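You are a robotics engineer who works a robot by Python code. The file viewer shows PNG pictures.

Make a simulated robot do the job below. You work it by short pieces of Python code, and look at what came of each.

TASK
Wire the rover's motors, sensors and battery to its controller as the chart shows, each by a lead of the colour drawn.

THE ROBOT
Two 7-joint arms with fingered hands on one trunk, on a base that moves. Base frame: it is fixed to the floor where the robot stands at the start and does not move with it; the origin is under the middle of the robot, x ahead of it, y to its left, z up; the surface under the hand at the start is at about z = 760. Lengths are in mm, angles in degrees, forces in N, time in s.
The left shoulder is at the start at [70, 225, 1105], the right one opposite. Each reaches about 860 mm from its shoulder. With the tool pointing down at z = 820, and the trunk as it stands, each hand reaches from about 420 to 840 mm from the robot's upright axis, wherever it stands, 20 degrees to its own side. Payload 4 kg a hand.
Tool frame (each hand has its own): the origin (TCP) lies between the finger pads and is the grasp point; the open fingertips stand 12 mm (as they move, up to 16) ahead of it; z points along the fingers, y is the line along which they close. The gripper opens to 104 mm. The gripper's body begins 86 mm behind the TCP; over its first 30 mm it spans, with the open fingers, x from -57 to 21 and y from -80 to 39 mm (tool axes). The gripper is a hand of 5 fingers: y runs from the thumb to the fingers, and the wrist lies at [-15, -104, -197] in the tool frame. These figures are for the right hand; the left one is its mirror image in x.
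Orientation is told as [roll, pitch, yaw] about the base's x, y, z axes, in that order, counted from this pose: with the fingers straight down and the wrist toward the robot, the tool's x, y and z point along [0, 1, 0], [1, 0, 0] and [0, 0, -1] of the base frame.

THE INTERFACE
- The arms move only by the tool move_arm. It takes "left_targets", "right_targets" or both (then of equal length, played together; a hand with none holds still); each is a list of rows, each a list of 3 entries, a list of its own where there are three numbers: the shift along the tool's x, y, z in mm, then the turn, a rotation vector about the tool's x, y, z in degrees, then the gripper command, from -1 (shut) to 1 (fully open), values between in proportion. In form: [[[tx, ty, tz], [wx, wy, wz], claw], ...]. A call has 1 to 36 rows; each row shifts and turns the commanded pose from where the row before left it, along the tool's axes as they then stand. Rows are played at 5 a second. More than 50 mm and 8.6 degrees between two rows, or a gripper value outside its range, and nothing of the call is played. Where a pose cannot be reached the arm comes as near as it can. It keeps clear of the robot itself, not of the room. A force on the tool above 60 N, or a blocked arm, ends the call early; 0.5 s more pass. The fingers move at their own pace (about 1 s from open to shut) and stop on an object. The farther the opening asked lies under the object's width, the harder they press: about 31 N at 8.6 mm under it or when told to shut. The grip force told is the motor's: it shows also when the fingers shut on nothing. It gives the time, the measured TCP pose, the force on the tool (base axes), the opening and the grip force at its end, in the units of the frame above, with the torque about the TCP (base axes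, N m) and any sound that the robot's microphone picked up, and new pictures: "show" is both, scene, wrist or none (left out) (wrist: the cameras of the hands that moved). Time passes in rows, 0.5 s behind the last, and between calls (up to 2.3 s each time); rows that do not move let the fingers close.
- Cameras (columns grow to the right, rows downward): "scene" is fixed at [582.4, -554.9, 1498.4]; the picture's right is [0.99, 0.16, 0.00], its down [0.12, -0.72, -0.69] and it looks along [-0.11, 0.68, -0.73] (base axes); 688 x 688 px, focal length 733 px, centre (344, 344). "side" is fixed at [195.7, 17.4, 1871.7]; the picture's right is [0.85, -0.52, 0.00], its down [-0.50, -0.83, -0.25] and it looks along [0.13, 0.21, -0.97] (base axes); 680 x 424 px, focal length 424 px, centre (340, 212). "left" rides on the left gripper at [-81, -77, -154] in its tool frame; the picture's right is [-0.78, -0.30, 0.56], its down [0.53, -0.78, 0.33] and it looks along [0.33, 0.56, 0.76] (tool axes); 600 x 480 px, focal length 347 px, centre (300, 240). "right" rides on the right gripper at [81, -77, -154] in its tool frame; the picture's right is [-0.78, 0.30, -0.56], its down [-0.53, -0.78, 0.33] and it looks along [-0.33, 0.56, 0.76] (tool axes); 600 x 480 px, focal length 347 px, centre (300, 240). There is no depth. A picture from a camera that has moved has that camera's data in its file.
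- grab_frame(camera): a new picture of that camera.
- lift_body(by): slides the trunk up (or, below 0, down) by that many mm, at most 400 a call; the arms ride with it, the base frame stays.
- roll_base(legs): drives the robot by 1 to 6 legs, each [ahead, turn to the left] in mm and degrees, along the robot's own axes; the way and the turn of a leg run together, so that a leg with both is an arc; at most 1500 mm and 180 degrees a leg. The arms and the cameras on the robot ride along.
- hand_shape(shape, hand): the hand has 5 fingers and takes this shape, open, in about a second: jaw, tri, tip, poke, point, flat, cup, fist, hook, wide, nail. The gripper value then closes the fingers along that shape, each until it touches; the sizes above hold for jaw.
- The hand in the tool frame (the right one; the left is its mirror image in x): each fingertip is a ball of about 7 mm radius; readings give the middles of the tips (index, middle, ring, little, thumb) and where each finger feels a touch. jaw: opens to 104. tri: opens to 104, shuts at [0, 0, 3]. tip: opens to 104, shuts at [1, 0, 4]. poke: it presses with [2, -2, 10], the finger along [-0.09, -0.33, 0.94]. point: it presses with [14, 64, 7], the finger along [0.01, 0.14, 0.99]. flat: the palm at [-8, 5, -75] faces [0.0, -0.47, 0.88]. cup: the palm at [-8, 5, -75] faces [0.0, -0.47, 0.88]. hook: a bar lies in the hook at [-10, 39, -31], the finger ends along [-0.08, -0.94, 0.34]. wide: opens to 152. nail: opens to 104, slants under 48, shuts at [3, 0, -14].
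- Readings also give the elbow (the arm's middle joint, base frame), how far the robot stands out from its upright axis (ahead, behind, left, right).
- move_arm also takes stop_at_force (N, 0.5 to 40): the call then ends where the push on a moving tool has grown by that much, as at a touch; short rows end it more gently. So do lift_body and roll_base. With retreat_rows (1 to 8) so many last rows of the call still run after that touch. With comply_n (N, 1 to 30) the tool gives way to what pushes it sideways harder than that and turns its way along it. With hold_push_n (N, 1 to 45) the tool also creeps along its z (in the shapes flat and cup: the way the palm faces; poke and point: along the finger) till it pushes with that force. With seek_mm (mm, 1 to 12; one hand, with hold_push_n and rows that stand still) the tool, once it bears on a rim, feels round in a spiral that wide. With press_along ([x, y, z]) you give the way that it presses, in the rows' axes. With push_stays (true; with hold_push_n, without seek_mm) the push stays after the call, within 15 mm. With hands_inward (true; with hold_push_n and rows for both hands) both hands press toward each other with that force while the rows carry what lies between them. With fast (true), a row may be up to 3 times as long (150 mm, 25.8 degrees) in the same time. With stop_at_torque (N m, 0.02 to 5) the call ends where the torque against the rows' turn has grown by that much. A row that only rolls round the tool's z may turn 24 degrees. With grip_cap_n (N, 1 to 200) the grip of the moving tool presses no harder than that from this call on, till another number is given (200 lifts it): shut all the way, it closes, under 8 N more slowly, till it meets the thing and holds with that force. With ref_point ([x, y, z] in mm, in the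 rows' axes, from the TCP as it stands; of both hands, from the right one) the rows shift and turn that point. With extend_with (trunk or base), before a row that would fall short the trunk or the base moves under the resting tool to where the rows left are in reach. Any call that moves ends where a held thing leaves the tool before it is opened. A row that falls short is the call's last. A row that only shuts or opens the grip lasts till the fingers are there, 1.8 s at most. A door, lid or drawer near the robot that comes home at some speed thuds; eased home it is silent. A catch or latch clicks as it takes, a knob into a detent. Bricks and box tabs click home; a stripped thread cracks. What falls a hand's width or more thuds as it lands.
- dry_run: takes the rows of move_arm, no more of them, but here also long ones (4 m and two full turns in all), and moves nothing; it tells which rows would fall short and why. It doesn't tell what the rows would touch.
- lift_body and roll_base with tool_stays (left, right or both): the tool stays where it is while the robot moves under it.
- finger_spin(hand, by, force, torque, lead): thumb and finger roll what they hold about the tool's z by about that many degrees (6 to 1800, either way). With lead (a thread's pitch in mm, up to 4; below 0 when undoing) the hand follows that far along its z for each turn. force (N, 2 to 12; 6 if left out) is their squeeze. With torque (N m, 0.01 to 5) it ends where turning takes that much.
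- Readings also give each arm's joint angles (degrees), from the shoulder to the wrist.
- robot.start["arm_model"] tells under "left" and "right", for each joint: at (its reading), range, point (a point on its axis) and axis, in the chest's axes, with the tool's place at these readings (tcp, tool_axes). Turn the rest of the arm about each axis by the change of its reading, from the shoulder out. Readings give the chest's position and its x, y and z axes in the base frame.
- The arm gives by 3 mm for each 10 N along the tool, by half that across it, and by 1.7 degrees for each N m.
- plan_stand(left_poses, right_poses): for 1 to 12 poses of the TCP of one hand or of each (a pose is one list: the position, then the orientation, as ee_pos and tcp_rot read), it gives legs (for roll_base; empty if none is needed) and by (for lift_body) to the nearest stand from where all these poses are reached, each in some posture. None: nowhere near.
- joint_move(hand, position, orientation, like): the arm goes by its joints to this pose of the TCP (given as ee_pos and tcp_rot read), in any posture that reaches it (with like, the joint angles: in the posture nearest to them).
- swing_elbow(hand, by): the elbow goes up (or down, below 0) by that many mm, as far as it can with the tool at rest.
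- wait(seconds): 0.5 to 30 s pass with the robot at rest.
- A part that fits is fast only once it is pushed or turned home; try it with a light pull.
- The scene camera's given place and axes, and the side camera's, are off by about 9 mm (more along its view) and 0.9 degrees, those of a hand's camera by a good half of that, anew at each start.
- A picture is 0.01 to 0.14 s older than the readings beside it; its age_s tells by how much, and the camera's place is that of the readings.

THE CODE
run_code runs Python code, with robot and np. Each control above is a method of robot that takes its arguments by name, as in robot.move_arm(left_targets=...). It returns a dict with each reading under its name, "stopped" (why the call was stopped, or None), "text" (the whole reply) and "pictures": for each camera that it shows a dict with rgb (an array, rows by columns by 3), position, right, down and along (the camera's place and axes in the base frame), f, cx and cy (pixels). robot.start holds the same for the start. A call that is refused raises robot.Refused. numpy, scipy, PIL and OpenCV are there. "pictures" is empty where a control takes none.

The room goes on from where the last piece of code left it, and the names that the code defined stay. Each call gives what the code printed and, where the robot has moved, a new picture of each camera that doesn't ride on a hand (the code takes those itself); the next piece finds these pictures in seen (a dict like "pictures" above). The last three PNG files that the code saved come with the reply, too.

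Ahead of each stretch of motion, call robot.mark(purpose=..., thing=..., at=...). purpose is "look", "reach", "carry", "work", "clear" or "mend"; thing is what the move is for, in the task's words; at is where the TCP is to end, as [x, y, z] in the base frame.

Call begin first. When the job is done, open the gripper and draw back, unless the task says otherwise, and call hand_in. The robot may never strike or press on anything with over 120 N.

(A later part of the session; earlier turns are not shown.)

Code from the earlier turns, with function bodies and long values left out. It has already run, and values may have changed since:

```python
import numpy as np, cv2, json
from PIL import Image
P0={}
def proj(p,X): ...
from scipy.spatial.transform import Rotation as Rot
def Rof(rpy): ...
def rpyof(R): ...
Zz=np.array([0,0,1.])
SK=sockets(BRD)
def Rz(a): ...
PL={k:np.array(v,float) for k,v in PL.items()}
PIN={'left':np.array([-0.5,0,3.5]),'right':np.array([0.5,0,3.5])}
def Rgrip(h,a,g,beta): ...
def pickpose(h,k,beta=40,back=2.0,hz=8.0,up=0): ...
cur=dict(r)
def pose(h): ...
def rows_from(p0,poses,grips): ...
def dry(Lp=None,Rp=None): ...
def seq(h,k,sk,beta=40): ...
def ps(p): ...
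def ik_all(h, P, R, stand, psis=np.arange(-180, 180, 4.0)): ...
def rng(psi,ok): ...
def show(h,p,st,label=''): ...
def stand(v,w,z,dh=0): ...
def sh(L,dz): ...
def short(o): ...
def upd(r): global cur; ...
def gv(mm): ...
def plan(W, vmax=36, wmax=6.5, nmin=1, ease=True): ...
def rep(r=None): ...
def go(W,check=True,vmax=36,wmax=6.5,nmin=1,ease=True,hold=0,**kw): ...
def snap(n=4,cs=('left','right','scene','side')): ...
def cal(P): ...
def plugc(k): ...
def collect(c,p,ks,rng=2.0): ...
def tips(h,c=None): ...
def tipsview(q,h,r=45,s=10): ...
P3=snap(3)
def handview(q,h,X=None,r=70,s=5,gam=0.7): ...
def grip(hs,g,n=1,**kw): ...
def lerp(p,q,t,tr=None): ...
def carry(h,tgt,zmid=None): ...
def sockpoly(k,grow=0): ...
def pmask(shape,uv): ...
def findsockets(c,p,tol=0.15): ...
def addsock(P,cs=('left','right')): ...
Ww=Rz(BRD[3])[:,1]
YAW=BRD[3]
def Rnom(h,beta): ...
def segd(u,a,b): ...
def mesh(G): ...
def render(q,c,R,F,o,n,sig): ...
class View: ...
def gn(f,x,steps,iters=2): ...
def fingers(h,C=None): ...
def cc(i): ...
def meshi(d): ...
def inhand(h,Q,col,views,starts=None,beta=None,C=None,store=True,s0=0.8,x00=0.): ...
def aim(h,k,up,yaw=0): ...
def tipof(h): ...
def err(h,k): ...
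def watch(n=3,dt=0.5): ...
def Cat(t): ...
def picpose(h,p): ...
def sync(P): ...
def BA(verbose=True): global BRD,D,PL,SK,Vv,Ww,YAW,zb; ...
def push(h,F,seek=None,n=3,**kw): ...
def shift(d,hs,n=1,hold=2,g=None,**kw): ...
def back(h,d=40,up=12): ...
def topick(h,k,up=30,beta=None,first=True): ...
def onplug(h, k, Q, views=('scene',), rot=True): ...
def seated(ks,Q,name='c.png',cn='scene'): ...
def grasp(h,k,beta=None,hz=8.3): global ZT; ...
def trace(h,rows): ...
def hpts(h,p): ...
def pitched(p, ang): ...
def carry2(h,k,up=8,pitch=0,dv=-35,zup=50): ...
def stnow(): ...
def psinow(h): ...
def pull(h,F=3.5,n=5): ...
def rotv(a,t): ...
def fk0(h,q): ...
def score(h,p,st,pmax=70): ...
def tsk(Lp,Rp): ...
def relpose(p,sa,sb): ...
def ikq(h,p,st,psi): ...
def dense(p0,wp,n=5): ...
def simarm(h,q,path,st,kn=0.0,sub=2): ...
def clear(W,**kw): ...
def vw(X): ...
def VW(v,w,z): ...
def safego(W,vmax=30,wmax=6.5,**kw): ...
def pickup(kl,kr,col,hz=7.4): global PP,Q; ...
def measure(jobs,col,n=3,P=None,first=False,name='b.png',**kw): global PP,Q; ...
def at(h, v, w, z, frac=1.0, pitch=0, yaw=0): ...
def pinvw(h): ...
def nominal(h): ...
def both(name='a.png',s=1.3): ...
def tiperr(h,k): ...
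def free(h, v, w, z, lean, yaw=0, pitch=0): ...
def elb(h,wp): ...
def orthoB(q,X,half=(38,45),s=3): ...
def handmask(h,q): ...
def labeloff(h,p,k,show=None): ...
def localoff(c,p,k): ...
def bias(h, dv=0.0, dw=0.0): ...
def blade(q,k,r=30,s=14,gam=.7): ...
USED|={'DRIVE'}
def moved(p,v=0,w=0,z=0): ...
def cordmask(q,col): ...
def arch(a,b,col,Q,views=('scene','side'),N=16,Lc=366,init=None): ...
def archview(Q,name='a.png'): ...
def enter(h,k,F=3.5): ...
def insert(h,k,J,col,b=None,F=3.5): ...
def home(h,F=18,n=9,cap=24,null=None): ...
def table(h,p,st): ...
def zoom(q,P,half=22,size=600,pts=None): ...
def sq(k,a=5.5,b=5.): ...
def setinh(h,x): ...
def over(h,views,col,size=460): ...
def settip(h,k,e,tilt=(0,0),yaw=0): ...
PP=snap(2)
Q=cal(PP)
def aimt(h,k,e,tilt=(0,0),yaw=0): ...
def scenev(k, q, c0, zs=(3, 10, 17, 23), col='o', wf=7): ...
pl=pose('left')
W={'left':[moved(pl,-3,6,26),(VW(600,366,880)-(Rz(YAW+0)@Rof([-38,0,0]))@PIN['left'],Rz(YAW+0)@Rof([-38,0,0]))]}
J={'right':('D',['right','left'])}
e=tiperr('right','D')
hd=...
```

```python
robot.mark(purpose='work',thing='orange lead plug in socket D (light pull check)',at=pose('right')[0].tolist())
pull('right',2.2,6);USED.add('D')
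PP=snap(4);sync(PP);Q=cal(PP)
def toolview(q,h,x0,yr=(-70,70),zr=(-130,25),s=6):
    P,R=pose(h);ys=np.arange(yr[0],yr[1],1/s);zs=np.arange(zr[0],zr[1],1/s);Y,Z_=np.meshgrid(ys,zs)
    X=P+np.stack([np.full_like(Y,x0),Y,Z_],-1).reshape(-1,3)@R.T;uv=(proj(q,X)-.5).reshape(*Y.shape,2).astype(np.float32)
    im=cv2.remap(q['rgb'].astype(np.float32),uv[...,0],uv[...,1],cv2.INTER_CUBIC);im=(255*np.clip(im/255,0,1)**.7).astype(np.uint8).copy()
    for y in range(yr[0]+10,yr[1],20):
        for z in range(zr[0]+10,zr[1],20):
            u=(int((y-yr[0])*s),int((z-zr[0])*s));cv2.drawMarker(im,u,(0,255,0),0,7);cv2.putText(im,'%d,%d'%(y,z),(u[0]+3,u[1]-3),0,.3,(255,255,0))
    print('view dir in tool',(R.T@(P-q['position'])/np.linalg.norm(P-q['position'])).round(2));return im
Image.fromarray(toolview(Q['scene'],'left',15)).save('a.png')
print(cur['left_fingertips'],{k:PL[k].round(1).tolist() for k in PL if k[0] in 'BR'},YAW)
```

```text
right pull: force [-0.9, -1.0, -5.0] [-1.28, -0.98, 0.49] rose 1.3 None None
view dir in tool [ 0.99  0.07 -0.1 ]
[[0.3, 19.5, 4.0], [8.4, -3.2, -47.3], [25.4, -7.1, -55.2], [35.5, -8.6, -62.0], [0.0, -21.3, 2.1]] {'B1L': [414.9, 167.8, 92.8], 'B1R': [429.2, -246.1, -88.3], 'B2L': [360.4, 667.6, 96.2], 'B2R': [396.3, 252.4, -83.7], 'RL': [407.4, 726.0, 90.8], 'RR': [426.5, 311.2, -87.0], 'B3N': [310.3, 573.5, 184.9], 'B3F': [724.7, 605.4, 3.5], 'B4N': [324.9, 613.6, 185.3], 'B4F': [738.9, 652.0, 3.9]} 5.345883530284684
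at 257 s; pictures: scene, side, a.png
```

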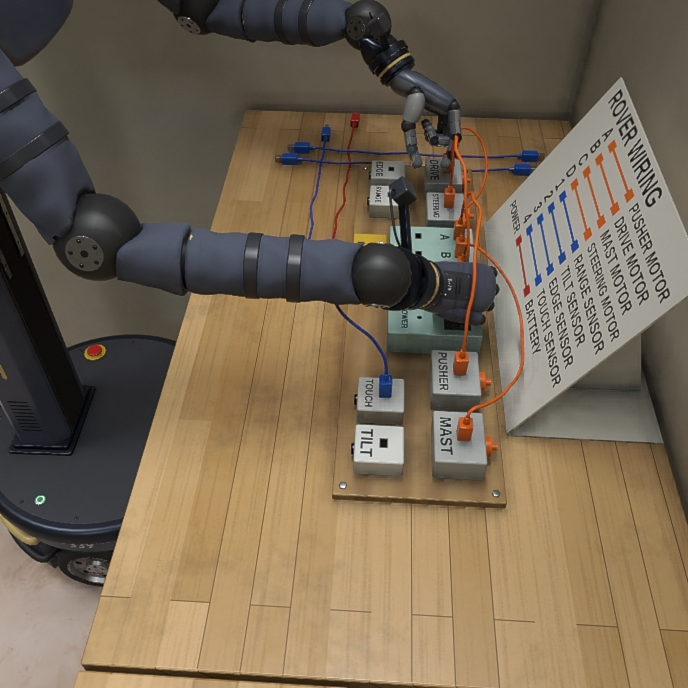

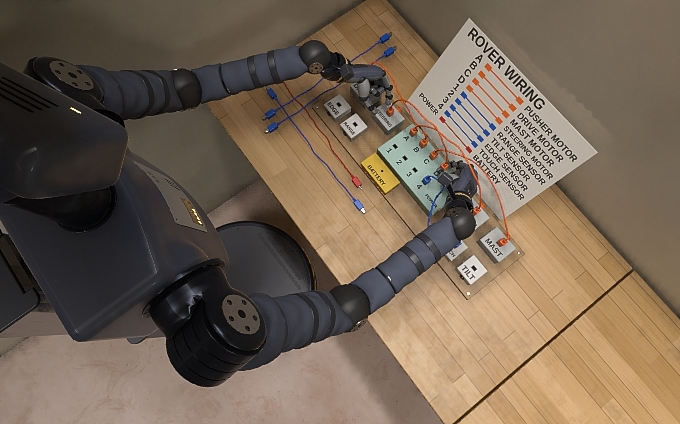

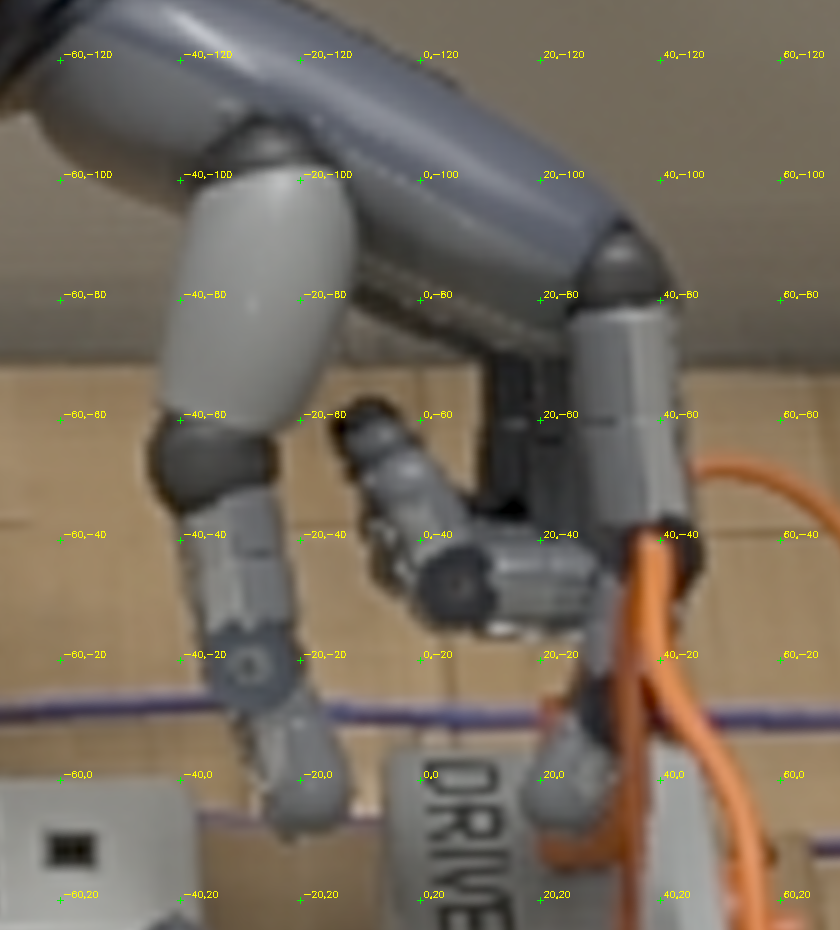

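```python
def ins(h,k,beta,up=0):
    R=Rz(YAW)@Rof([-beta if h=='left' else beta,0,0]);return SK[k]+Zz*(15+up)-R@PIN[h],R
def yawed(h,p,d):
    pin=p[0]+p[1]@PIN[h];R=Rz(d)@p[1];return pin-R@PIN[h],R
ZT=761
TK={'L_B3F':('left',pickpose('left','B3F',42,hz=7.2)),'L_B4F':('left',yawed('left',pickpose('left','B4F',42,hz=7.2),7)),
    'L3':('left',ins('left','s3',38)),'L2':('left',ins('left','s2',40)),'L1':('left',ins('left','s1',42)),'LBAT':('left',ins('left','BATTERY',40)),
    'REDGE':('right',ins('right','EDGE',44)),'RTILT':('right',ins('right','TILT',40)),'RPOW':('right',ins('right','POWER',40)),'RRANGE':('right',ins('right','RANGE',40)),
    'L_RL':('left',pickpose('left','RL',40,hz=7.2)),'R_RR':('right',pickpose('right','RR',40,hz=7.2)),'L_B2':('left',pickpose('left','B2L',40,hz=7.2)),'R_B2':('right',pickpose('right','B2R',40,hz=7.2))}
print(list(TK))
for v in(-25,40,80,120):
  for z in(1271,1200,1130,1060):
    for dh in(1,):
        st=stand(v,314+(v+25)*.017,z,dh);print(v,z,dh,[int(round(score(h,p,st))) for h,p in TK.values()])
for k in('L_B3F','L_B4F'):print(k,{n:vw(x) for n,x in hpts(*TK[k]).items()})
```

```text
['L_B3F', 'L_B4F', 'L3', 'L2', 'L1', 'LBAT', 'REDGE', 'RTILT', 'RPOW', 'RRANGE', 'L_RL', 'R_RR', 'L_B2', 'R_B2']
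-25 1271 1 [-99, -99, 28, 27, 27, 25, 31, 34, 49, 42, 21, 14, 21, 18]
-25 1200 1 [-99, -99, 26, 21, 17, 15, 35, 40, 37, 35, 6, 11, 6, 6]
-25 1130 1 [-99, -99, 20, 15, 9, 8, 24, 28, 26, 24, -5, -2, -5, -6]
-25 1060 1 [15, 6, 18, 10, 4, 2, 14, 18, 16, 13, -16, -13, -14, -17]
40 1271 1 [-99, -99, 28, 26, 25, 23, 36, 49, 47, 45, 21, 12, 21, 15]
40 1200 1 [25, 18, 21, 16, 12, 10, 33, 37, 35, 33, 7, 6, 7, 4]
40 1130 1 [11, 13, 16, 10, 5, 3, 22, 25, 23, 22, -7, -8, -6, -10]
40 1060 1 [-1, 1, 12, 4, -2, -2, 11, 15, 13, 11, -17, -19, -17, -23]
80 1271 1 [22, 15, 27, 24, 22, 21, 38, 47, 46, 45, 21, 8, 23, 14]
80 1200 1 [19, 21, 18, 13, 10, 9, 32, 35, 34, 32, 8, 4, 10, 3]
80 1130 1 [5, 5, 13, 7, 2, 0, 21, 24, 22, 21, -6, -11, -6, -12]
80 1060 1 [-5, -6, 11, 2, -4, -3, 10, 14, 12, 10, -17, -22, -17, -26]
120 1271 1 [25, 25, 24, 22, 21, 21, 38, 46, 43, 39, 21, 5, 22, 6]
120 1200 1 [13, 14, 15, 10, 7, 7, 32, 34, 32, 30, 12, 1, 14, 3]
120 1130 1 [0, 1, 12, 4, -1, 0, 20, 23, 21, 20, -3, -12, -3, -14]
120 1060 1 [-9, -10, 10, 1, -6, -4, 9, 13, 11, 9, -17, -26, -17, -29]
L_B3F {'cam': [600, 623, 817], 'wr': [641, 644, 914], 'pin': [776, 535, 769], 'lit': [774, 521, 828], 'heel': [722, 547, 878], 'kn': [717, 502, 821]}
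L_B4F {'cam': [608, 645, 817], 'wr': [646, 670, 914], 'pin': [794, 580, 769], 'lit': [794, 566, 828], 'heel': [740, 585, 878], 'kn': [740, 540, 821]}
at 257 s; pictures: none, as the robot has not moved
```

```python
def crop(q,box,s,pts=(),gam=.7):
    im=cv2.resize(q['rgb'][box[1]:box[3],box[0]:box[2]].astype(np.float32),None,fx=s,fy=s,interpolation=cv2.INTER_CUBIC);im=(255*np.clip(im/255,0,1)**gam).astype(np.uint8).copy()
    for X,c in pts:
        for u in (proj(q,np.array(X))-box[:2])*s: cv2.circle(im,(int(u[0]),int(u[1])),1,c,-1)
    return im
b=np.array(cur['robot x, y, heading'][:2]);th=np.radians(np.arange(0,360,5))
ring=lambda r,z:[np.r_[b+r*np.array([np.cos(t),np.sin(t)]),z] for t in th]
line=lambda v,z:[VW(v,w,z) for w in range(-600,740,30)]
pts=[(line(258,761),(0,255,0)),(line(258,0),(255,0,0)),(ring(270,250),(0,255,255))]
Image.fromarray(crop(Q['side'],(170,70,470,424),3.5,pts)).save('a.png')
Image.fromarray(crop(Q['scene'],(0,90,300,688),2,pts)).save('b.png')
print([k for k in robot.start if k not in('pictures','arm_model','text')]);print(robot.start['text'][:1500])
```

```text
['stopped', 't', 'left_ee_pos', 'left_tcp_rot', 'left_ft_force', 'left_torque', 'left_finger_gap', 'left_finger_force', 'left_shape', 'left_fingertips', 'left_joint angles', 'left_elbow', 'right_ee_pos', 'right_tcp_rot', 'right_ft_force', 'right_torque', 'right_finger_gap', 'right_finger_force', 'right_shape', 'right_fingertips', 'right_joint angles', 'right_elbow', 'trunk travel left (down, up)', 'robot x, y, heading', 'stands out', 'chest position', 'chest axes']
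t: 0.0
left_ee_pos: [401.0, 469.3, 1046.8]
left_tcp_rot: [0.0, 0.0, 0.0]
left_ft_force: [0.1, -0.6, -0.3]
left_torque: [0.0, 0.03, -0.03]
left_finger_gap: 103.6
left_finger_force: 0.0
left_shape: jaw
left_fingertips: [[-5.6, 57.5, 3.2], [11.3, 58.4, 4.1], [28.3, 60.2, -0.3], [41.7, 57.4, -19.0], [-0.3, -59.2, 1.6]]
left_joint angles: [8.3, 70.7, 37.2, 116.6, 77.8, -103.6, 14.5]
left_elbow: [98.8, 542.5, 1011.9]
right_ee_pos: [502.5, 75.7, 1089.1]
right_tcp_rot: [0.0, 0.0, 0.0]
right_ft_force: [-0.3, 1.2, 0.8]
right_torque: [0.0, 0.01, 0.0]
right_finger_gap: 103.7
right_finger_force: 0.0
right_shape: jaw
right_fingertips: [[5.5, 58.5, 3.2], [-11.1, 58.7, 4.4], [-28.1, 58.7, 0.2], [-43.0, 56.6, -19.2], [-0.2, -59.1, 1.8]]
right_joint angles: [111.0, 6.5, -81.2, 92.4, -105.7, 97.4, -96.3]
right_elbow: [375.6, -243.4, 1226.8]
trunk travel left (down, up): [-600.0, 340.0]
robot x, y, heading: [2.6, -0.6, -0.0]
stands out: [579.0, 270.0, 609.0, 308.0]
chest position: [-0.3, 0.7, 1104.1]
chest axes: [[1.0, 0.0, -0.0002], [0.0, 1.0, -0.0002], [0.0002, 0.0002, 1.0]]
at 257 s; pictures: a.png, b.png
```

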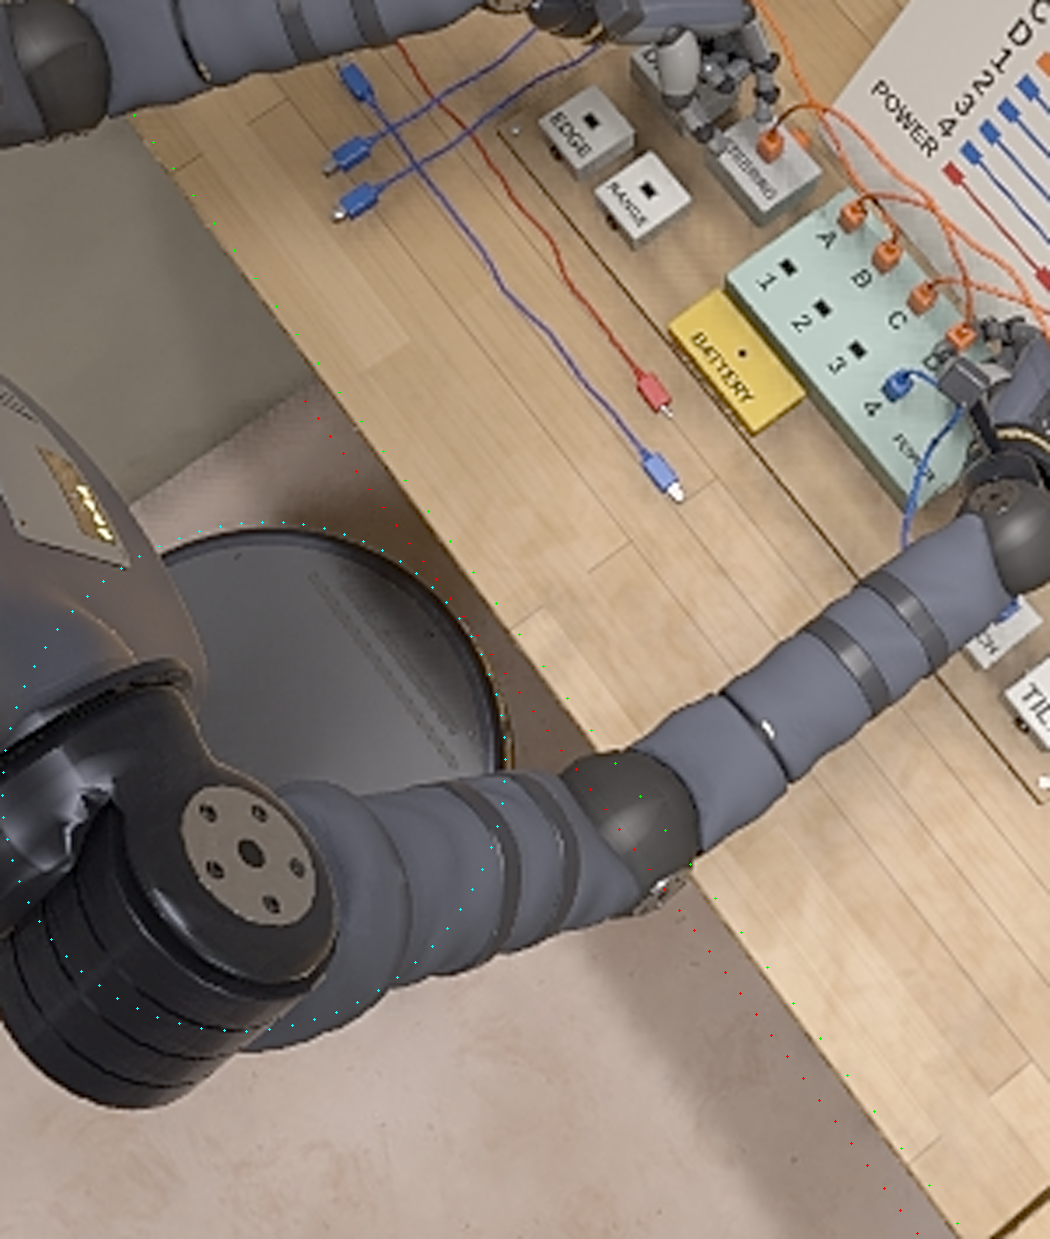

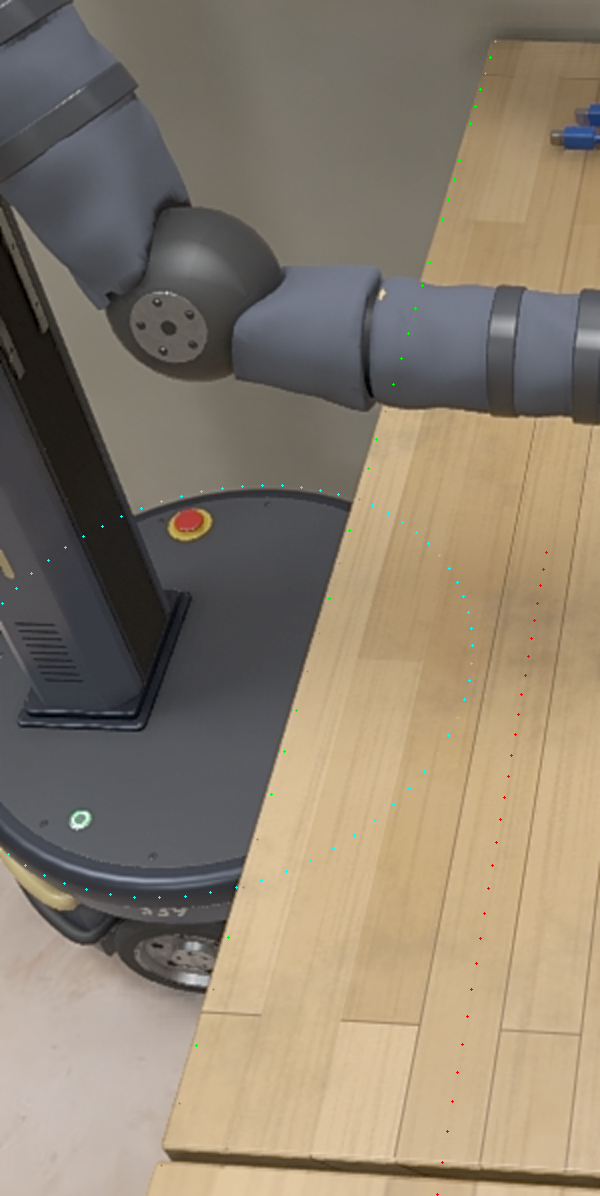

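```python
found=[]
def scan(name,o,d=0):
    if isinstance(o,dict):
        if 'rgb' in o and 'position' in o:
            p=np.array(o['position']);
            if p[2]<1450: found.append((name,vw(p),o))
        elif d<3:
            for k,v in list(o.items()): scan(name+'.'+str(k),v,d+1)
    elif isinstance(o,(list,tuple)) and d<2 and len(o)<50:
        for i,v in enumerate(o): scan(name+'[%d]'%i,v,d+1)
for k,v in list(globals().items()):
    if not k.startswith('_') and k!='found': scan(k,v)
for n,p,o in found: print(n,p)
```

```text
P0.left [358, 356, 1201]
P0.right [440, 118, 1244]
Q0.left [355, 354, 1205]
Q0.right [441, 117, 1242]
P1.left [358, 356, 1201]
P1.right [440, 118, 1244]
P2.left [263, -7, 851]
P2.right [258, -81, 850]
Q.left [518, 404, 1060]
Q.right [563, 112, 998]
SOBS[2][1] [358, 356, 1201]
SOBS[3][1] [440, 118, 1244]
SOBS[4][1] [571, 242, 1074]
SOBS[5][1] [562, -135, 1073]
SOBS[8][1] [582, 221, 1022]
SOBS[9][1] [560, -139, 1013]
SOBS[10][1] [570, 235, 1011]
SOBS[11][1] [567, -137, 1010]
TOBS[0][1] [263, -7, 851]
TOBS[1][1] [263, -7, 851]
TOBS[2][1] [258, -81, 851]
TOBS[3][1] [258, -81, 851]
base[35][1] [358, 356, 1201]
base[36][1] [358, 356, 1201]
base[37][1] [358, 356, 1201]
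base[38][1] [358, 356, 1201]
base[39][1] [358, 356, 1201]
base[40][1] [358, 356, 1201]
base[41][1] [440, 118, 1244]
q [441, 119, 1245]
P2b.left [263, -7, 851]
P2b.right [258, -81, 851]
P3.left [258, -6, 816]
P3.right [253, -78, 817]
P4.left [259, -6, 816]
P4.right [253, -78, 817]
P5.left [571, 242, 1074]
P5.right [562, -135, 1073]
Q3.left [254, -10, 821]
Q3.right [254, -76, 816]
Q2.left [259, -12, 856]
Q2.right [259, -79, 850]
Q00.left [354, 357, 1208]
Q00.right [441, 120, 1245]
P6.left [582, 221, 1022]
P6.right [560, -139, 1013]
P7.left [582, 221, 1022]
P7.right [560, -139, 1012]
P8.left [570, 235, 1011]
P8.right [567, -137, 1010]
T2[0][1] [263, -7, 851]
T2[1][1] [263, -7, 851]
T2[2][1] [258, -81, 851]
T2[3][1] [258, -81, 851]
PP.left [523, 400, 1054]
PP.right [562, 112, 996]
P9.left [343, -36, 848]
P9.right [333, -112, 848]
at 257 s; pictures: none, as the robot has not moved
```

```python
Image.fromarray(np.vstack([np.hstack([crop(P3[c],(0,0,600,480),1,gam=.6) for c in('left','right')]),np.hstack([crop(P0[c],(0,0,600,480),1,gam=.6) for c in('left','right')])])).save('a.png')
```

```text
at 257 s; pictures: a.png
```

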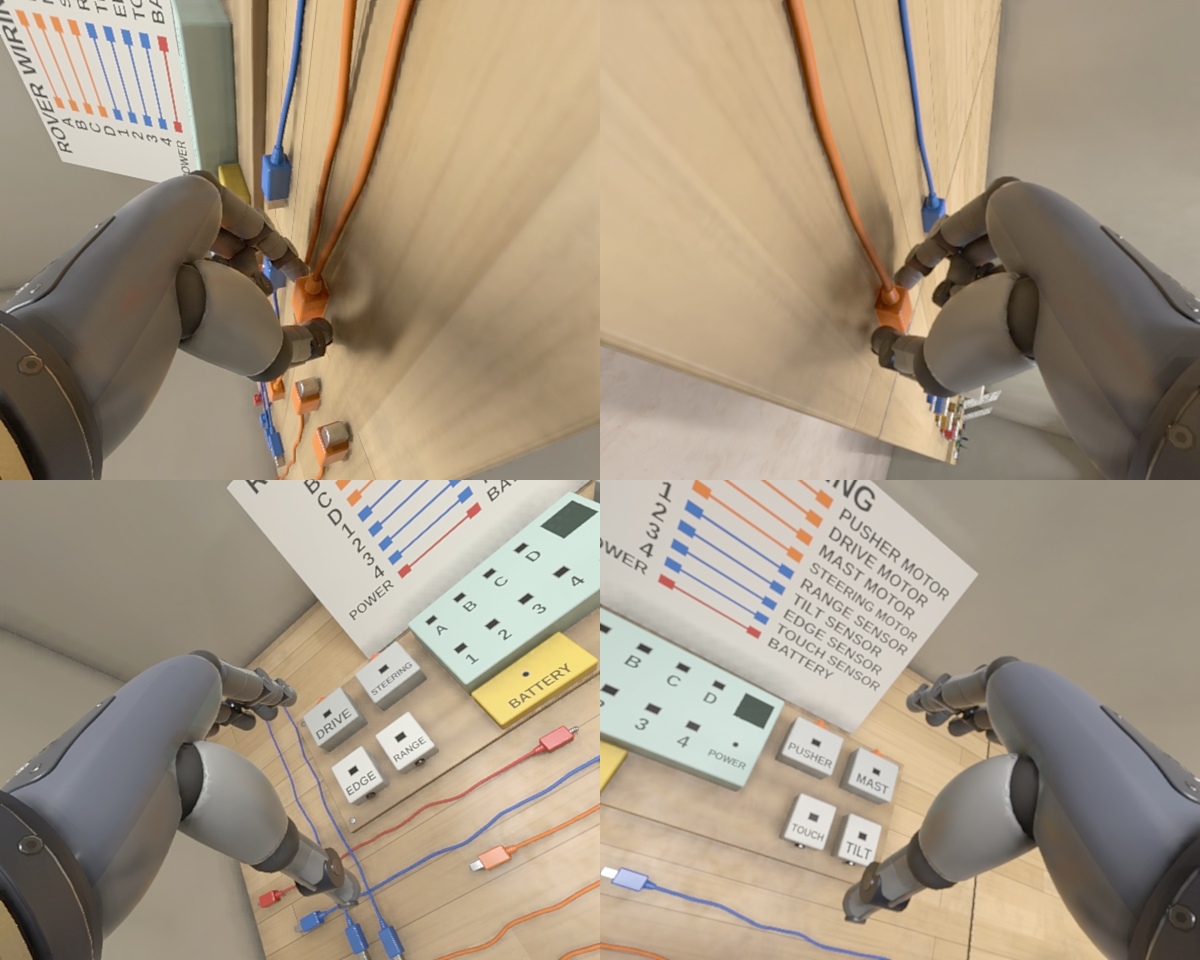

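```python
def pz(p): return [float(x) for x in np.r_[p[0],rpyof(p[1])]]
for nm,dv in(('L_B3F',0),('L_B4F',0),('L_B4F',100),('L_B4F',200),('L_B4F',350)):
    p=moved(TK[nm][1],dv,0,0)
    try:
        o=robot.plan_stand(left_poses=[pz(p)]);print(nm,dv,o.get('text',o))
    except Exception as e: print(nm,dv,'ERR',e)
```

```text
L_B3F 0 legs: [[150.0, 0.0]]
by: -200.0
L_B4F 0 legs: [[150.0, 0.0]]
by: -200.0
L_B4F 100 legs: [[300.0, 0.0]]
by: -100.0
L_B4F 200 legs: [[225.0, 0.0], [0.0, -30.0]]
by: -300.0
L_B4F 350 legs: None
by: None
at 257 s; pictures: scene, side
```

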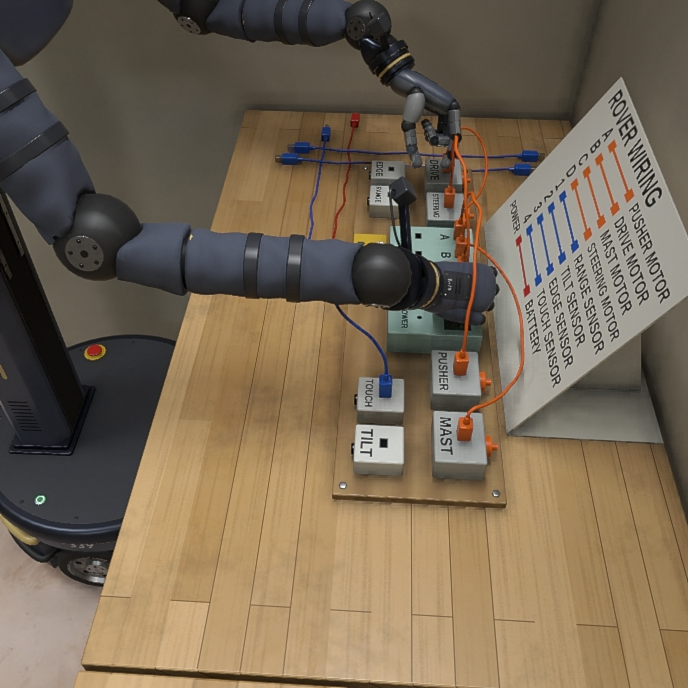

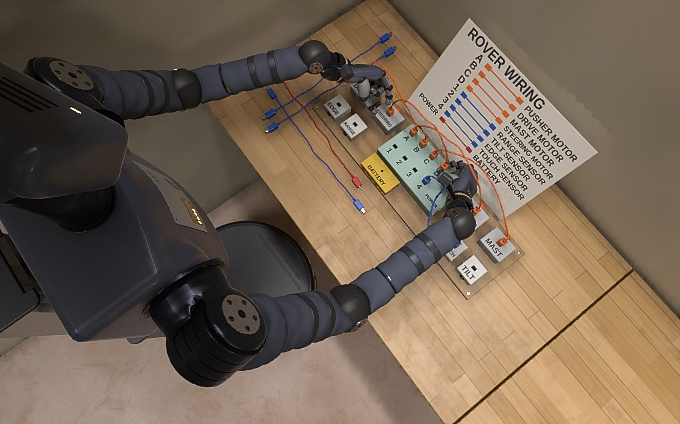

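```python
print(list(TK))
for v in(20,):
  for dh in(1,-8,-15,-22):
    for z in(1271,1240,1210,1180):
        st=stand(v,312,z,dh);k=ik_all('left',*TK['L_B4F'][1],st,np.array([0.]));k2=ik_all('right',*TK['REDGE'][1],st,np.array([0.]))
        print(v,z,dh,[int(round(score(h,p,st))) for h,p in TK.values()],'q4',None if k is None else round(k['q'][0,0,3]),None if k2 is None else round(k2['q'][0,0,3]))
```

```text
['L_B3F', 'L_B4F', 'L3', 'L2', 'L1', 'LBAT', 'REDGE', 'RTILT', 'RPOW', 'RRANGE', 'L_RL', 'R_RR', 'L_B2', 'R_B2']
20 1271 1 [-99, -99, 29, 28, 26, 23, 34, 47, 47, 45, 21, 12, 21, 15] q4 None 76
20 1240 1 [-99, -99, 28, 24, 20, 17, 36, 44, 42, 40, 15, 11, 15, 13] q4 None 82
20 1210 1 [4, -99, 24, 19, 16, 13, 35, 39, 37, 35, 9, 9, 9, 6] q4 None 87
20 1180 1 [19, 9, 21, 15, 12, 9, 30, 34, 32, 30, 2, 3, 3, 0] q4 24 91
20 1271 -8 [-99, -99, 29, 26, 24, 22, 23, 40, 49, 34, 20, 10, 20, 16] q4 None 67
20 1240 -8 [18, 7, 25, 21, 18, 16, 25, 46, 43, 36, 16, 10, 18, 15] q4 22 73
20 1210 -8 [28, 21, 22, 17, 13, 11, 26, 40, 38, 36, 10, 9, 11, 9] q4 36 78
20 1180 -8 [20, 23, 18, 13, 10, 8, 27, 35, 33, 31, 5, 6, 5, 2] q4 45 82
20 1271 -15 [18, 8, 28, 25, 23, 22, 15, 31, 50, 26, 20, 3, 23, 17] q4 23 59
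20 1240 -15 [27, 23, 23, 20, 17, 16, 17, 39, 45, 27, 18, 5, 20, 15] q4 38 65
20 1210 -15 [23, 26, 20, 16, 12, 11, 18, 42, 40, 29, 12, 6, 14, 10] q4 47 70
20 1180 -15 [16, 18, 17, 12, 9, 7, 19, 37, 35, 29, 6, 6, 8, 4] q4 54 75
20 1271 -22 [24, 21, 27, 24, 23, 23, 6, 18, 42, 17, 21, -4, 23, 13] q4 36 49
20 1240 -22 [27, 28, 22, 19, 17, 17, 8, 28, 44, 19, 20, -2, 22, 14] q4 46 57
20 1210 -22 [20, 22, 19, 15, 12, 12, 10, 35, 41, 20, 15, 0, 17, 13] q4 54 63
20 1180 -22 [14, 15, 17, 12, 8, 7, 11, 39, 36, 21, 10, 1, 11, 7] q4 60 67
at 257 s; pictures: none, as the robot has not moved
```

```python
pr=pose('right');g=gv(24)
WR=[moved(pr,-3,-12,22),free('right',620,140,866,41,-2),free('right',606,156,915,40,-1),free('right',596,166,980,38),free('right',470,235,1000,36)+(g,)]
WL=[free('left',585,375,890,35,2,5),free('left',565,395,905,29,4,10),free('left',545,425,925,20,4,15),free('left',525,470,950,8,2,18),free('left',505,540,975,-10,-8,18)+(g,)]
print(clear({'left':WL,'right':WR},vmax=30,wmax=6.5))
```

```text
13 rows; cam-cam 256 wr-wr 432 cam-other 289 pin-pin [238, 255, 268, 273, 283, 301, 315, 322, 323, 321, 315, 311, 309] 309
   left cam zmin 1064 wall gap hand 147 elbow -71 margin 19 q end [18, 40, -32, 125, 5, -75, 35] el [136, 744, 1030]
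   right cam zmin 1017 wall gap hand 503 elbow 665 margin 20 q end [13, 19, -14, 124, 34, -80, 44] el [144, -12, 969]
False
at 257 s; pictures: scene, side
```

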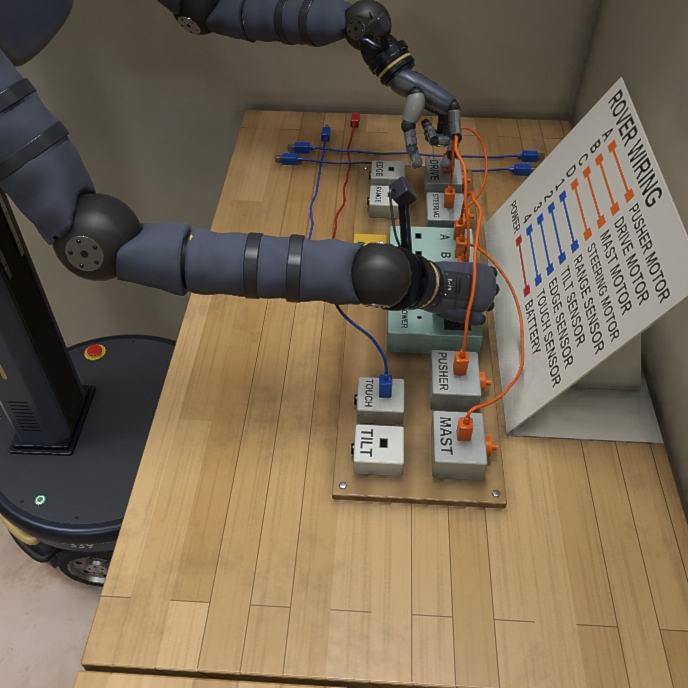

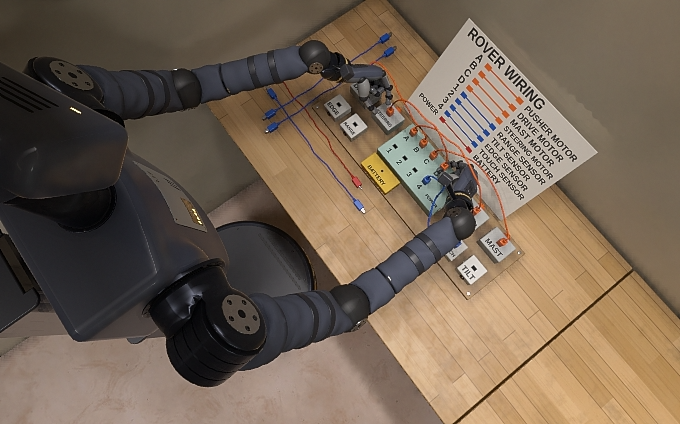

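```python
st0=stnow();L_=45;A_=-12
hd_=np.radians(st0[2]+A_/2);st1=(st0[0]+L_*np.cos(hd_),st0[1]+L_*np.sin(hd_),st0[2]+A_,st0[3]-40)
def ride(p,a,b):
    Rr=Rz(b[2]-a[2]);return Rr@(p[0]-np.array([a[0],a[1],a[3]]))+np.array([b[0],b[1],b[3]]),Rr@p[1]
def sim(h,q,p0,wp,st):
    o=simarm(h,q,dense(p0,wp,4),st,sub=1);return round(733-max(x[1]@Ww for x in o)-60),round(min(x[2] for x in o)),o[-1][0]
hB3=pickpose('left','B3F',42,hz=7.2,up=28)
res_=[]
for (v,w,z) in((540,420,950),(550,450,950),(530,480,950),(560,500,960)):
  for lean in(25,5,-15):
    for yaw in(-10,10):
      for pit in(20,35,50):
        m=free('left',v,w,z,lean,yaw,pit);a=sim('left',cur['left_joint angles'],pose('left'),[free('left',570,380,900,30,yaw/2,pit*.5),m],st0)
        m1=ride(m,st0,st1);b=sim('left',a[2],m1,[free('left',680,530,950,-30,-55,10),hB3],st1)
        res_.append((min(a[0],b[0]),a[0],b[0],a[1],b[1],(v,w,z),lean,yaw,pit,vw(m1[0]),b[2].round().astype(int).tolist()))
res_.sort(key=lambda r:-r[0])
for r_ in res_[:16]:print(r_)
```

```text
(-68, 37, -68, 8, 16, (540, 420, 950), -15, 10, 50, [592, 297, 912], [38, 38, -37, 50, 108, -39, -134])
(-70, 37, -70, 9, 18, (550, 450, 950), -15, 10, 50, [608, 324, 912], [38, 39, -38, 50, 109, -39, -134])
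(-78, 17, -78, 15, 27, (540, 420, 950), -15, -10, 50, [592, 297, 912], [40, 40, -42, 50, 113, -38, -135])
(-78, 37, -78, 12, 25, (530, 480, 950), -15, 10, 50, [595, 358, 912], [40, 40, -42, 50, 113, -38, -135])
(-86, 37, -86, 16, 29, (560, 500, 960), -15, 10, 50, [629, 371, 922], [41, 41, -46, 50, 117, -36, -136])
(-91, 37, -91, 26, 27, (540, 420, 950), -15, 10, 35, [593, 297, 913], [41, 41, -48, 50, 119, -36, -136])
(-91, 17, -91, 18, 28, (550, 450, 950), -15, -10, 50, [608, 324, 912], [42, 41, -48, 50, 119, -36, -136])
(-93, 37, -93, 30, 28, (550, 450, 950), -15, 10, 35, [609, 324, 913], [42, 42, -49, 50, 120, -35, -137])
(-95, 37, -95, 30, 26, (530, 480, 950), -15, 10, 35, [596, 357, 913], [42, 42, -50, 50, 121, -35, -137])
(-97, 17, -97, 22, 27, (530, 480, 950), -15, -10, 50, [595, 358, 912], [43, 42, -51, 50, 122, -35, -137])
(-97, 37, -97, 33, 29, (560, 500, 960), -15, 10, 35, [629, 371, 923], [42, 42, -51, 50, 122, -35, -137])
(-98, 14, -98, 32, 27, (540, 420, 950), -15, -10, 35, [593, 297, 913], [43, 42, -51, 50, 122, -35, -137])
(-99, 14, -99, 32, 28, (550, 450, 950), -15, -10, 35, [609, 324, 913], [43, 42, -52, 50, 123, -34, -138])
(-99, -83, -99, 39, 34, (560, 500, 960), 25, -10, 20, [631, 373, 923], [43, 42, -52, 50, 123, -34, -138])
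(-99, 17, -99, 27, 29, (560, 500, 960), -15, -10, 50, [628, 371, 922], [43, 42, -52, 50, 122, -35, -138])
(-100, 37, -100, 30, 27, (540, 420, 950), 5, 10, 35, [593, 298, 913], [43, 42, -52, 50, 123, -34, -138])
at 257 s; pictures: none, as the robot has not moved
```

```python
def fkw(h,q,st):
    Rc=Rz(st[2]);c=np.array([st[0],st[1],st[3]]);P,R,Pp,Aa=fk0(h,q);return (Rc@P+c,Rc@R),Rc@Pp[3]+c
def jpath(h,q0,q1,st,n=10,show=True):
    out=[]
    for s in np.linspace(0,1,n+1):
        p,el=fkw(h,np.array(q0)*(1-s)+np.array(q1)*s,st);X=hpts(h,p);out.append((p,el))
        if show:print('  pin',vw(X['pin']),'cam',vw(X['cam']),'wr',vw(X['wr']),'kn',vw(X['kn']),'el',vw(el))
    return out
for m in (free('left',540,420,950,10,8,35),free('left',520,430,960,5,10,38),free('left',500,440,960,0,10,35)):
    a=sim('left',cur['left_joint angles'],pose('left'),[free('left',570,380,900,30,5,18),m],st0);print(a[:2],a[2].round(),{k:vw(x) for k,x in hpts('left',ride(m,st0,st1)).items()})
up_=pickpose('left','B3F',42,hz=7.2,up=130);up_=moved(up_,-30,0,0)
table('left',up_,st1)
q1,el=ikq('left',up_,st1,10);jpath('left',a[2],q1,st1)
print(sim('left',q1,up_,[hB3,TK['L_B3F'][1]],st1))
```

```text
(37, 29) [  3.  12. -26. 115. -23. -47.  47.] {'cam': [423, 267, 1013], 'wr': [405, 373, 1006], 'pin': [595, 297, 910], 'lit': [593, 350, 941], 'heel': [535, 373, 984], 'kn': [582, 319, 992]}
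(37, 25) [ -1.   9. -26. 119. -33. -49.  49.] {'cam': [404, 264, 1013], 'wr': [378, 368, 1010], 'pin': [577, 311, 920], 'lit': [569, 362, 953], 'heel': [508, 379, 994], 'kn': [559, 328, 1002]}
(37, 22) [ -1.  11. -29. 122. -35. -59.  48.] {'cam': [394, 261, 1018], 'wr': [363, 364, 1024], 'pin': [560, 325, 920], 'lit': [551, 373, 958], 'heel': [491, 383, 1003], 'kn': [545, 334, 1004]}
   left -30.0 [40, -1, 46, 76, 28, -90, -135] m 22 el [353, 480, 986] r 374
   left -15.0 [34, 6, 34, 76, 39, -85, -127] m 29 el [335, 521, 969] r 379
   left 0.0 [30, 14, 23, 76, 50, -79, -120] m 36 el [321, 566, 963] r 395
   left 15.0 [27, 22, 11, 76, 60, -71, -115] m 44 el [311, 612, 969] r 420
   left 30.0 [26, 31, 0, 76, 70, -62, -110] m 53 el [306, 656, 986] r 449
   left 45.0 [27, 40, -13, 76, 80, -53, -107] m 62 el [306, 695, 1013] r 480
   left 60.0 [32, 49, -28, 76, 91, -43, -106] m 66 el [311, 726, 1048] r 509
   left 75.0 [41, 56, -47, 76, 104, -34, -108] m 60 el [321, 748, 1089] r 532
   left 90.0 [55, 60, -72, 76, 122, -25, -116] m 42 el [336, 758, 1133] r 549
  pin [560, 325, 920] cam [394, 261, 1018] wr [363, 364, 1024] kn [545, 334, 1004] el [157, 564, 905]
  pin [582, 354, 890] cam [420, 280, 986] wr [397, 380, 1017] kn [575, 345, 974] el [175, 567, 907]
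  pin [602, 384, 866] cam [442, 306, 962] wr [431, 400, 1013] kn [600, 360, 948] el [192, 570, 910]
  pin [620, 414, 848] cam [459, 338, 947] wr [464, 424, 1012] kn [622, 377, 926] el [209, 573, 914]
  pin [636, 441, 838] cam [474, 375, 939] wr [494, 450, 1013] kn [638, 395, 910] el [226, 576, 919]
  pin [653, 465, 833] cam [487, 415, 938] wr [522, 480, 1016] kn [651, 414, 901] el [242, 579, 925]
  pin [670, 486, 833] cam [500, 458, 940] wr [547, 511, 1021] kn [661, 431, 898] el [258, 582, 932]
  pin [687, 503, 839] cam [514, 501, 944] wr [568, 543, 1027] kn [669, 449, 903] el [273, 586, 939]
  pin [706, 516, 852] cam [530, 544, 947] wr [586, 577, 1033] kn [675, 466, 914] el [287, 589, 948]
  pin [726, 526, 871] cam [548, 585, 948] wr [600, 610, 1039] kn [681, 484, 930] el [301, 593, 956]
  pin [746, 535, 899] cam [570, 623, 947] wr [611, 644, 1044] kn [687, 502, 951] el [314, 596, 966]
(81, 29, array([  35.08408489,   17.08597915,   15.78698055,   42.10177824,
         62.3229194 ,  -59.33186342, -143.06657952]))
at 257 s; pictures: none, as the robot has not moved
```

```python
from scipy.optimize import minimize
import time
def rotlen(ps): return sum(np.degrees(Rot.from_matrix(a[1].T@b[1]).magnitude()) for a,b in zip(ps[:-1],ps[1:]))
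def optpath(h,q,p0,pos,end,st,x0,wmaxel=635,iters=250,wl=.25,extra=None):
    # pos: fixed pinch places of the waypoints; x: their orientations (lean,yaw,pitch)
    def mk(x): return [free(h,*pp,*x[3*i:3*i+3]) for i,pp in enumerate(pos)]+list(end)
    def cost(x):
        wp=mk(x);path=dense(p0,wp,3);o=simarm(h,q,path,st,sub=1);ew=max(e[1]@Ww for e in o);mg=min(e[2] for e in o)
        hw=max(max(X['wr']@Ww+45,X['cam']@Ww+25) for X in (hpts(h,p) for p in path))
        c=max(ew-wmaxel,0)+3*max(18-mg,0)+wl*rotlen([p0]+wp)+max(hw-715,0)+max(900-min(e[1][2] for e in o),0)*.5
        return c+(extra(path) if extra else 0)
    r=minimize(cost,x0,method='Nelder-Mead',options=dict(maxfev=iters,initial_simplex=np.vstack([x0,x0+np.eye(len(x0))*25])))
    wp=mk(r.x);s=sim(h,q,p0,wp,st);print('cost',round(r.fun),r.x.round(),'rot',round(rotlen([p0]+wp)),s[:2],s[2].round());return wp,r.x
mL=free('left',520,440,960,3,10,38)
a=sim('left',cur['left_joint angles'],pose('left'),[free('left',570,380,900,30,5,18),mL],st0);m1=ride(mL,st0,st1);print(a)
t0=time.time()
for x0 in([-25,-10,35,-45,-55,10],[-45,-5,20,-60,-60,-10]):
    wp,xx=optpath('left',a[2],m1,[(560,470,940),(670,545,900)],[hB3],st1,np.array(x0,float),iters=160)
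print(time.time()-t0)
```

```text
(37, 25, array([ -0.7634679 ,   9.894193  , -25.6852653 , 119.15821098,
       -33.34973264, -50.3558196 ,  48.81345202]))
cost 40 [-37. -37.  67. -59. -49.  36.] rot 161 (-63, 25) [ 58.  46. -90.  50. -13.  27.  22.]
cost 46 [-43.  -2.  16. -34. -43. -30.] rot 185 (42, 18) [  33.   26.   -3.   50.   77.  -54. -133.]
22.475269317626953
at 257 s; pictures: none, as the robot has not moved
```

```python
rw=ride(free('right',430,170,950,38,0,8),st1,st0)
WR=[moved(pr,-3,-12,22),free('right',620,140,866,41,-2),free('right',606,156,915,40,-1),free('right',594,168,982,38),free('right',500,215,1005,38,5,4),rw+(g,)]
pl=pose('left');l1=free('left',570,380,900,30,5,18)
WL=[lerp(pl,l1,.25),lerp(pl,l1,.6),l1,lerp(l1,mL,.3),lerp(l1,mL,.7),mL+(g,)]
print({k:vw(x) for k,x in hpts('right',rw).items()})
assert clear({'left':WL,'right':WR},vmax=28,wmax=6.5)
robot.mark(purpose='clear',thing='orange lead D–STEERING',at=rw[0].tolist())
grip(['right'],gv(26))
go({'left':WL,'right':WR},check=False,vmax=28,wmax=6.5)
print(psinow('left'),vw(np.array(cur['left_elbow'])))
```

```text
{'cam': [308, 204, 1159], 'wr': [312, 103, 1123], 'pin': [405, 261, 990], 'lit': [430, 206, 998], 'heel': [409, 155, 1049], 'kn': [441, 220, 1056]}
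16 rows; cam-cam 190 wr-wr 351 cam-other 154 pin-pin [234, 239, 230, 243, 234, 221, 214, 214] 215
   left cam zmin 1051 wall gap hand 183 elbow 38 margin 25 q end [-1, 9, -25, 119, -33, -50, 48] el [54, 582, 943]
   right cam zmin 1016 wall gap hand 504 elbow 664 margin 13 q end [1, 21, -14, 131, 41, -69, 31] el [79, -24, 960]
t 258.7 stopped None {"right joints allow a turn about the tool's z of": [100.0, -40.0], 'robot x, y, heading': [-54.7, 311.8, 6.3], 'chest position': [-52.7, 309.2, 1270.3]}
  left [565.3, 422.4, 883.4] [-38.1, -0.4, 5.9] F [0.2, 0.2, 0.3] gap 25.3 0.0 q [30, 17, -32, 80, 42, -48, 35] el [151, 645, 1005] {'left_mean force': [-0.05, 0.25, 0.02]}
  right [629.3, 210.9, 830.0] [42.2, -1.7, 1.8] F [0.2, 0.1, -0.6] gap 27.4 0.0 q [28, 14, -7, 60, 58, -47, 0] el [216, 39, 997] {'right_mean force': [0.01, -0.38, -1.12]}
t 262.4 stopped None {"left joints allow a turn about the tool's z of": [320.0, -30.0], "right joints allow a turn about the tool's z of": [60.0, -220.0], 'robot x, y, heading': [-54.7, 311.8, 6.3], 'chest position': [-53.3, 309.3, 1270.6], 'heard': 'pop, thud'}
  left [474.3, 488.0, 963.6] [-11.2, -37.2, 18.2] F [-1.0, 0.5, 0.1] gap 24.2 0.0 q [2, 13, -29, 119, -34, -52, 53] el [10, 610, 950] {}
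  right [379.4, 292.8, 993.5] [38.0, -7.8, 17.6] F [0.2, 0.1, 0.7] gap 25.5 0.1 q [1, 22, -14, 131, 42, -69, 32] el [82, -24, 964] {}
16.0 [66, 606, 950]
at 262 s; pictures: scene, side
```

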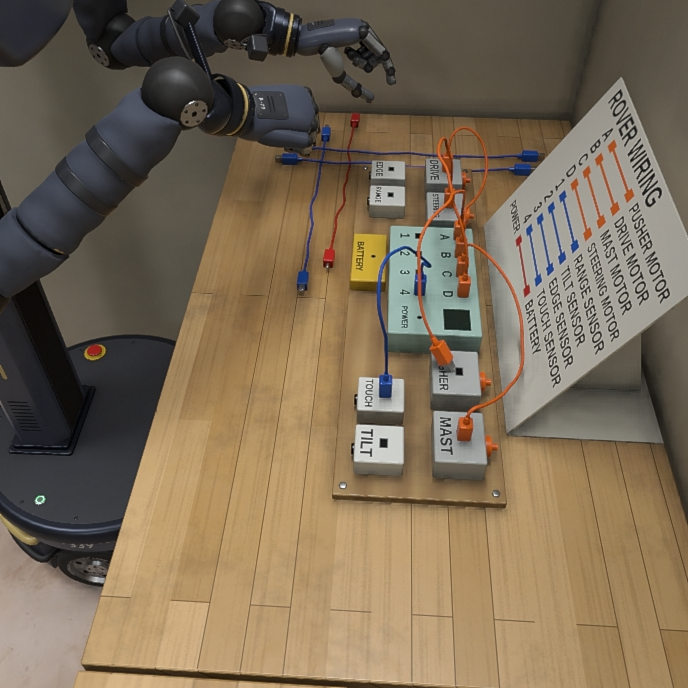

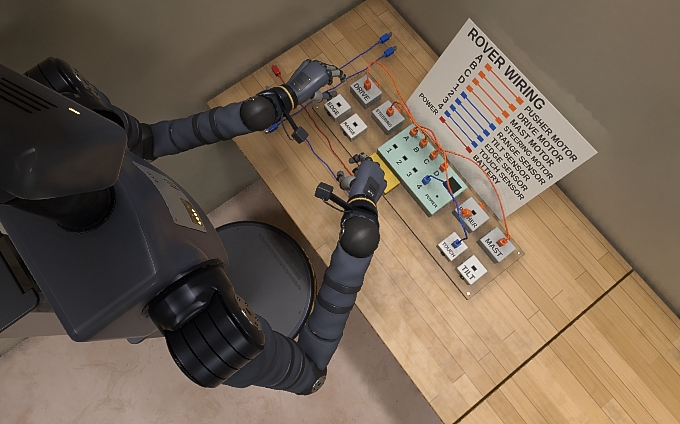

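```python
USED.discard('PUSHER')
PP=snap(4);sync(PP);Q=cal(PP)
seated(['A','B','C','D','MAST','STEERING','DRIVE','TOUCH','s4'],Q)
Image.fromarray(np.hstack([crop(Q['scene'],(350,110,540,460),3,gam=.85),np.pad(crop(Q['side'],(340,50,530,270),4.5,gam=.85),((0,60),(0,0),(0,0)))])).save('a.png')
Image.fromarray(np.hstack([PP['left']['rgb'],PP['right']['rgb']]).astype(np.uint8)).save('b.png')
```

```text
A gap under body -0.4, v -0.1
B gap under body 0.1, v 0.2
C gap under body -0.0, v -0.0
D gap under body 0.2, v -0.3
MAST gap under body -1.1, v 0.2
STEERING gap under body -0.1, v -0.1
DRIVE gap under body 0.0, v 0.0
TOUCH gap under body -0.5, v -0.0
s4 gap under body -0.1, v -0.0
at 262 s; pictures: c.png, a.png, b.png
```

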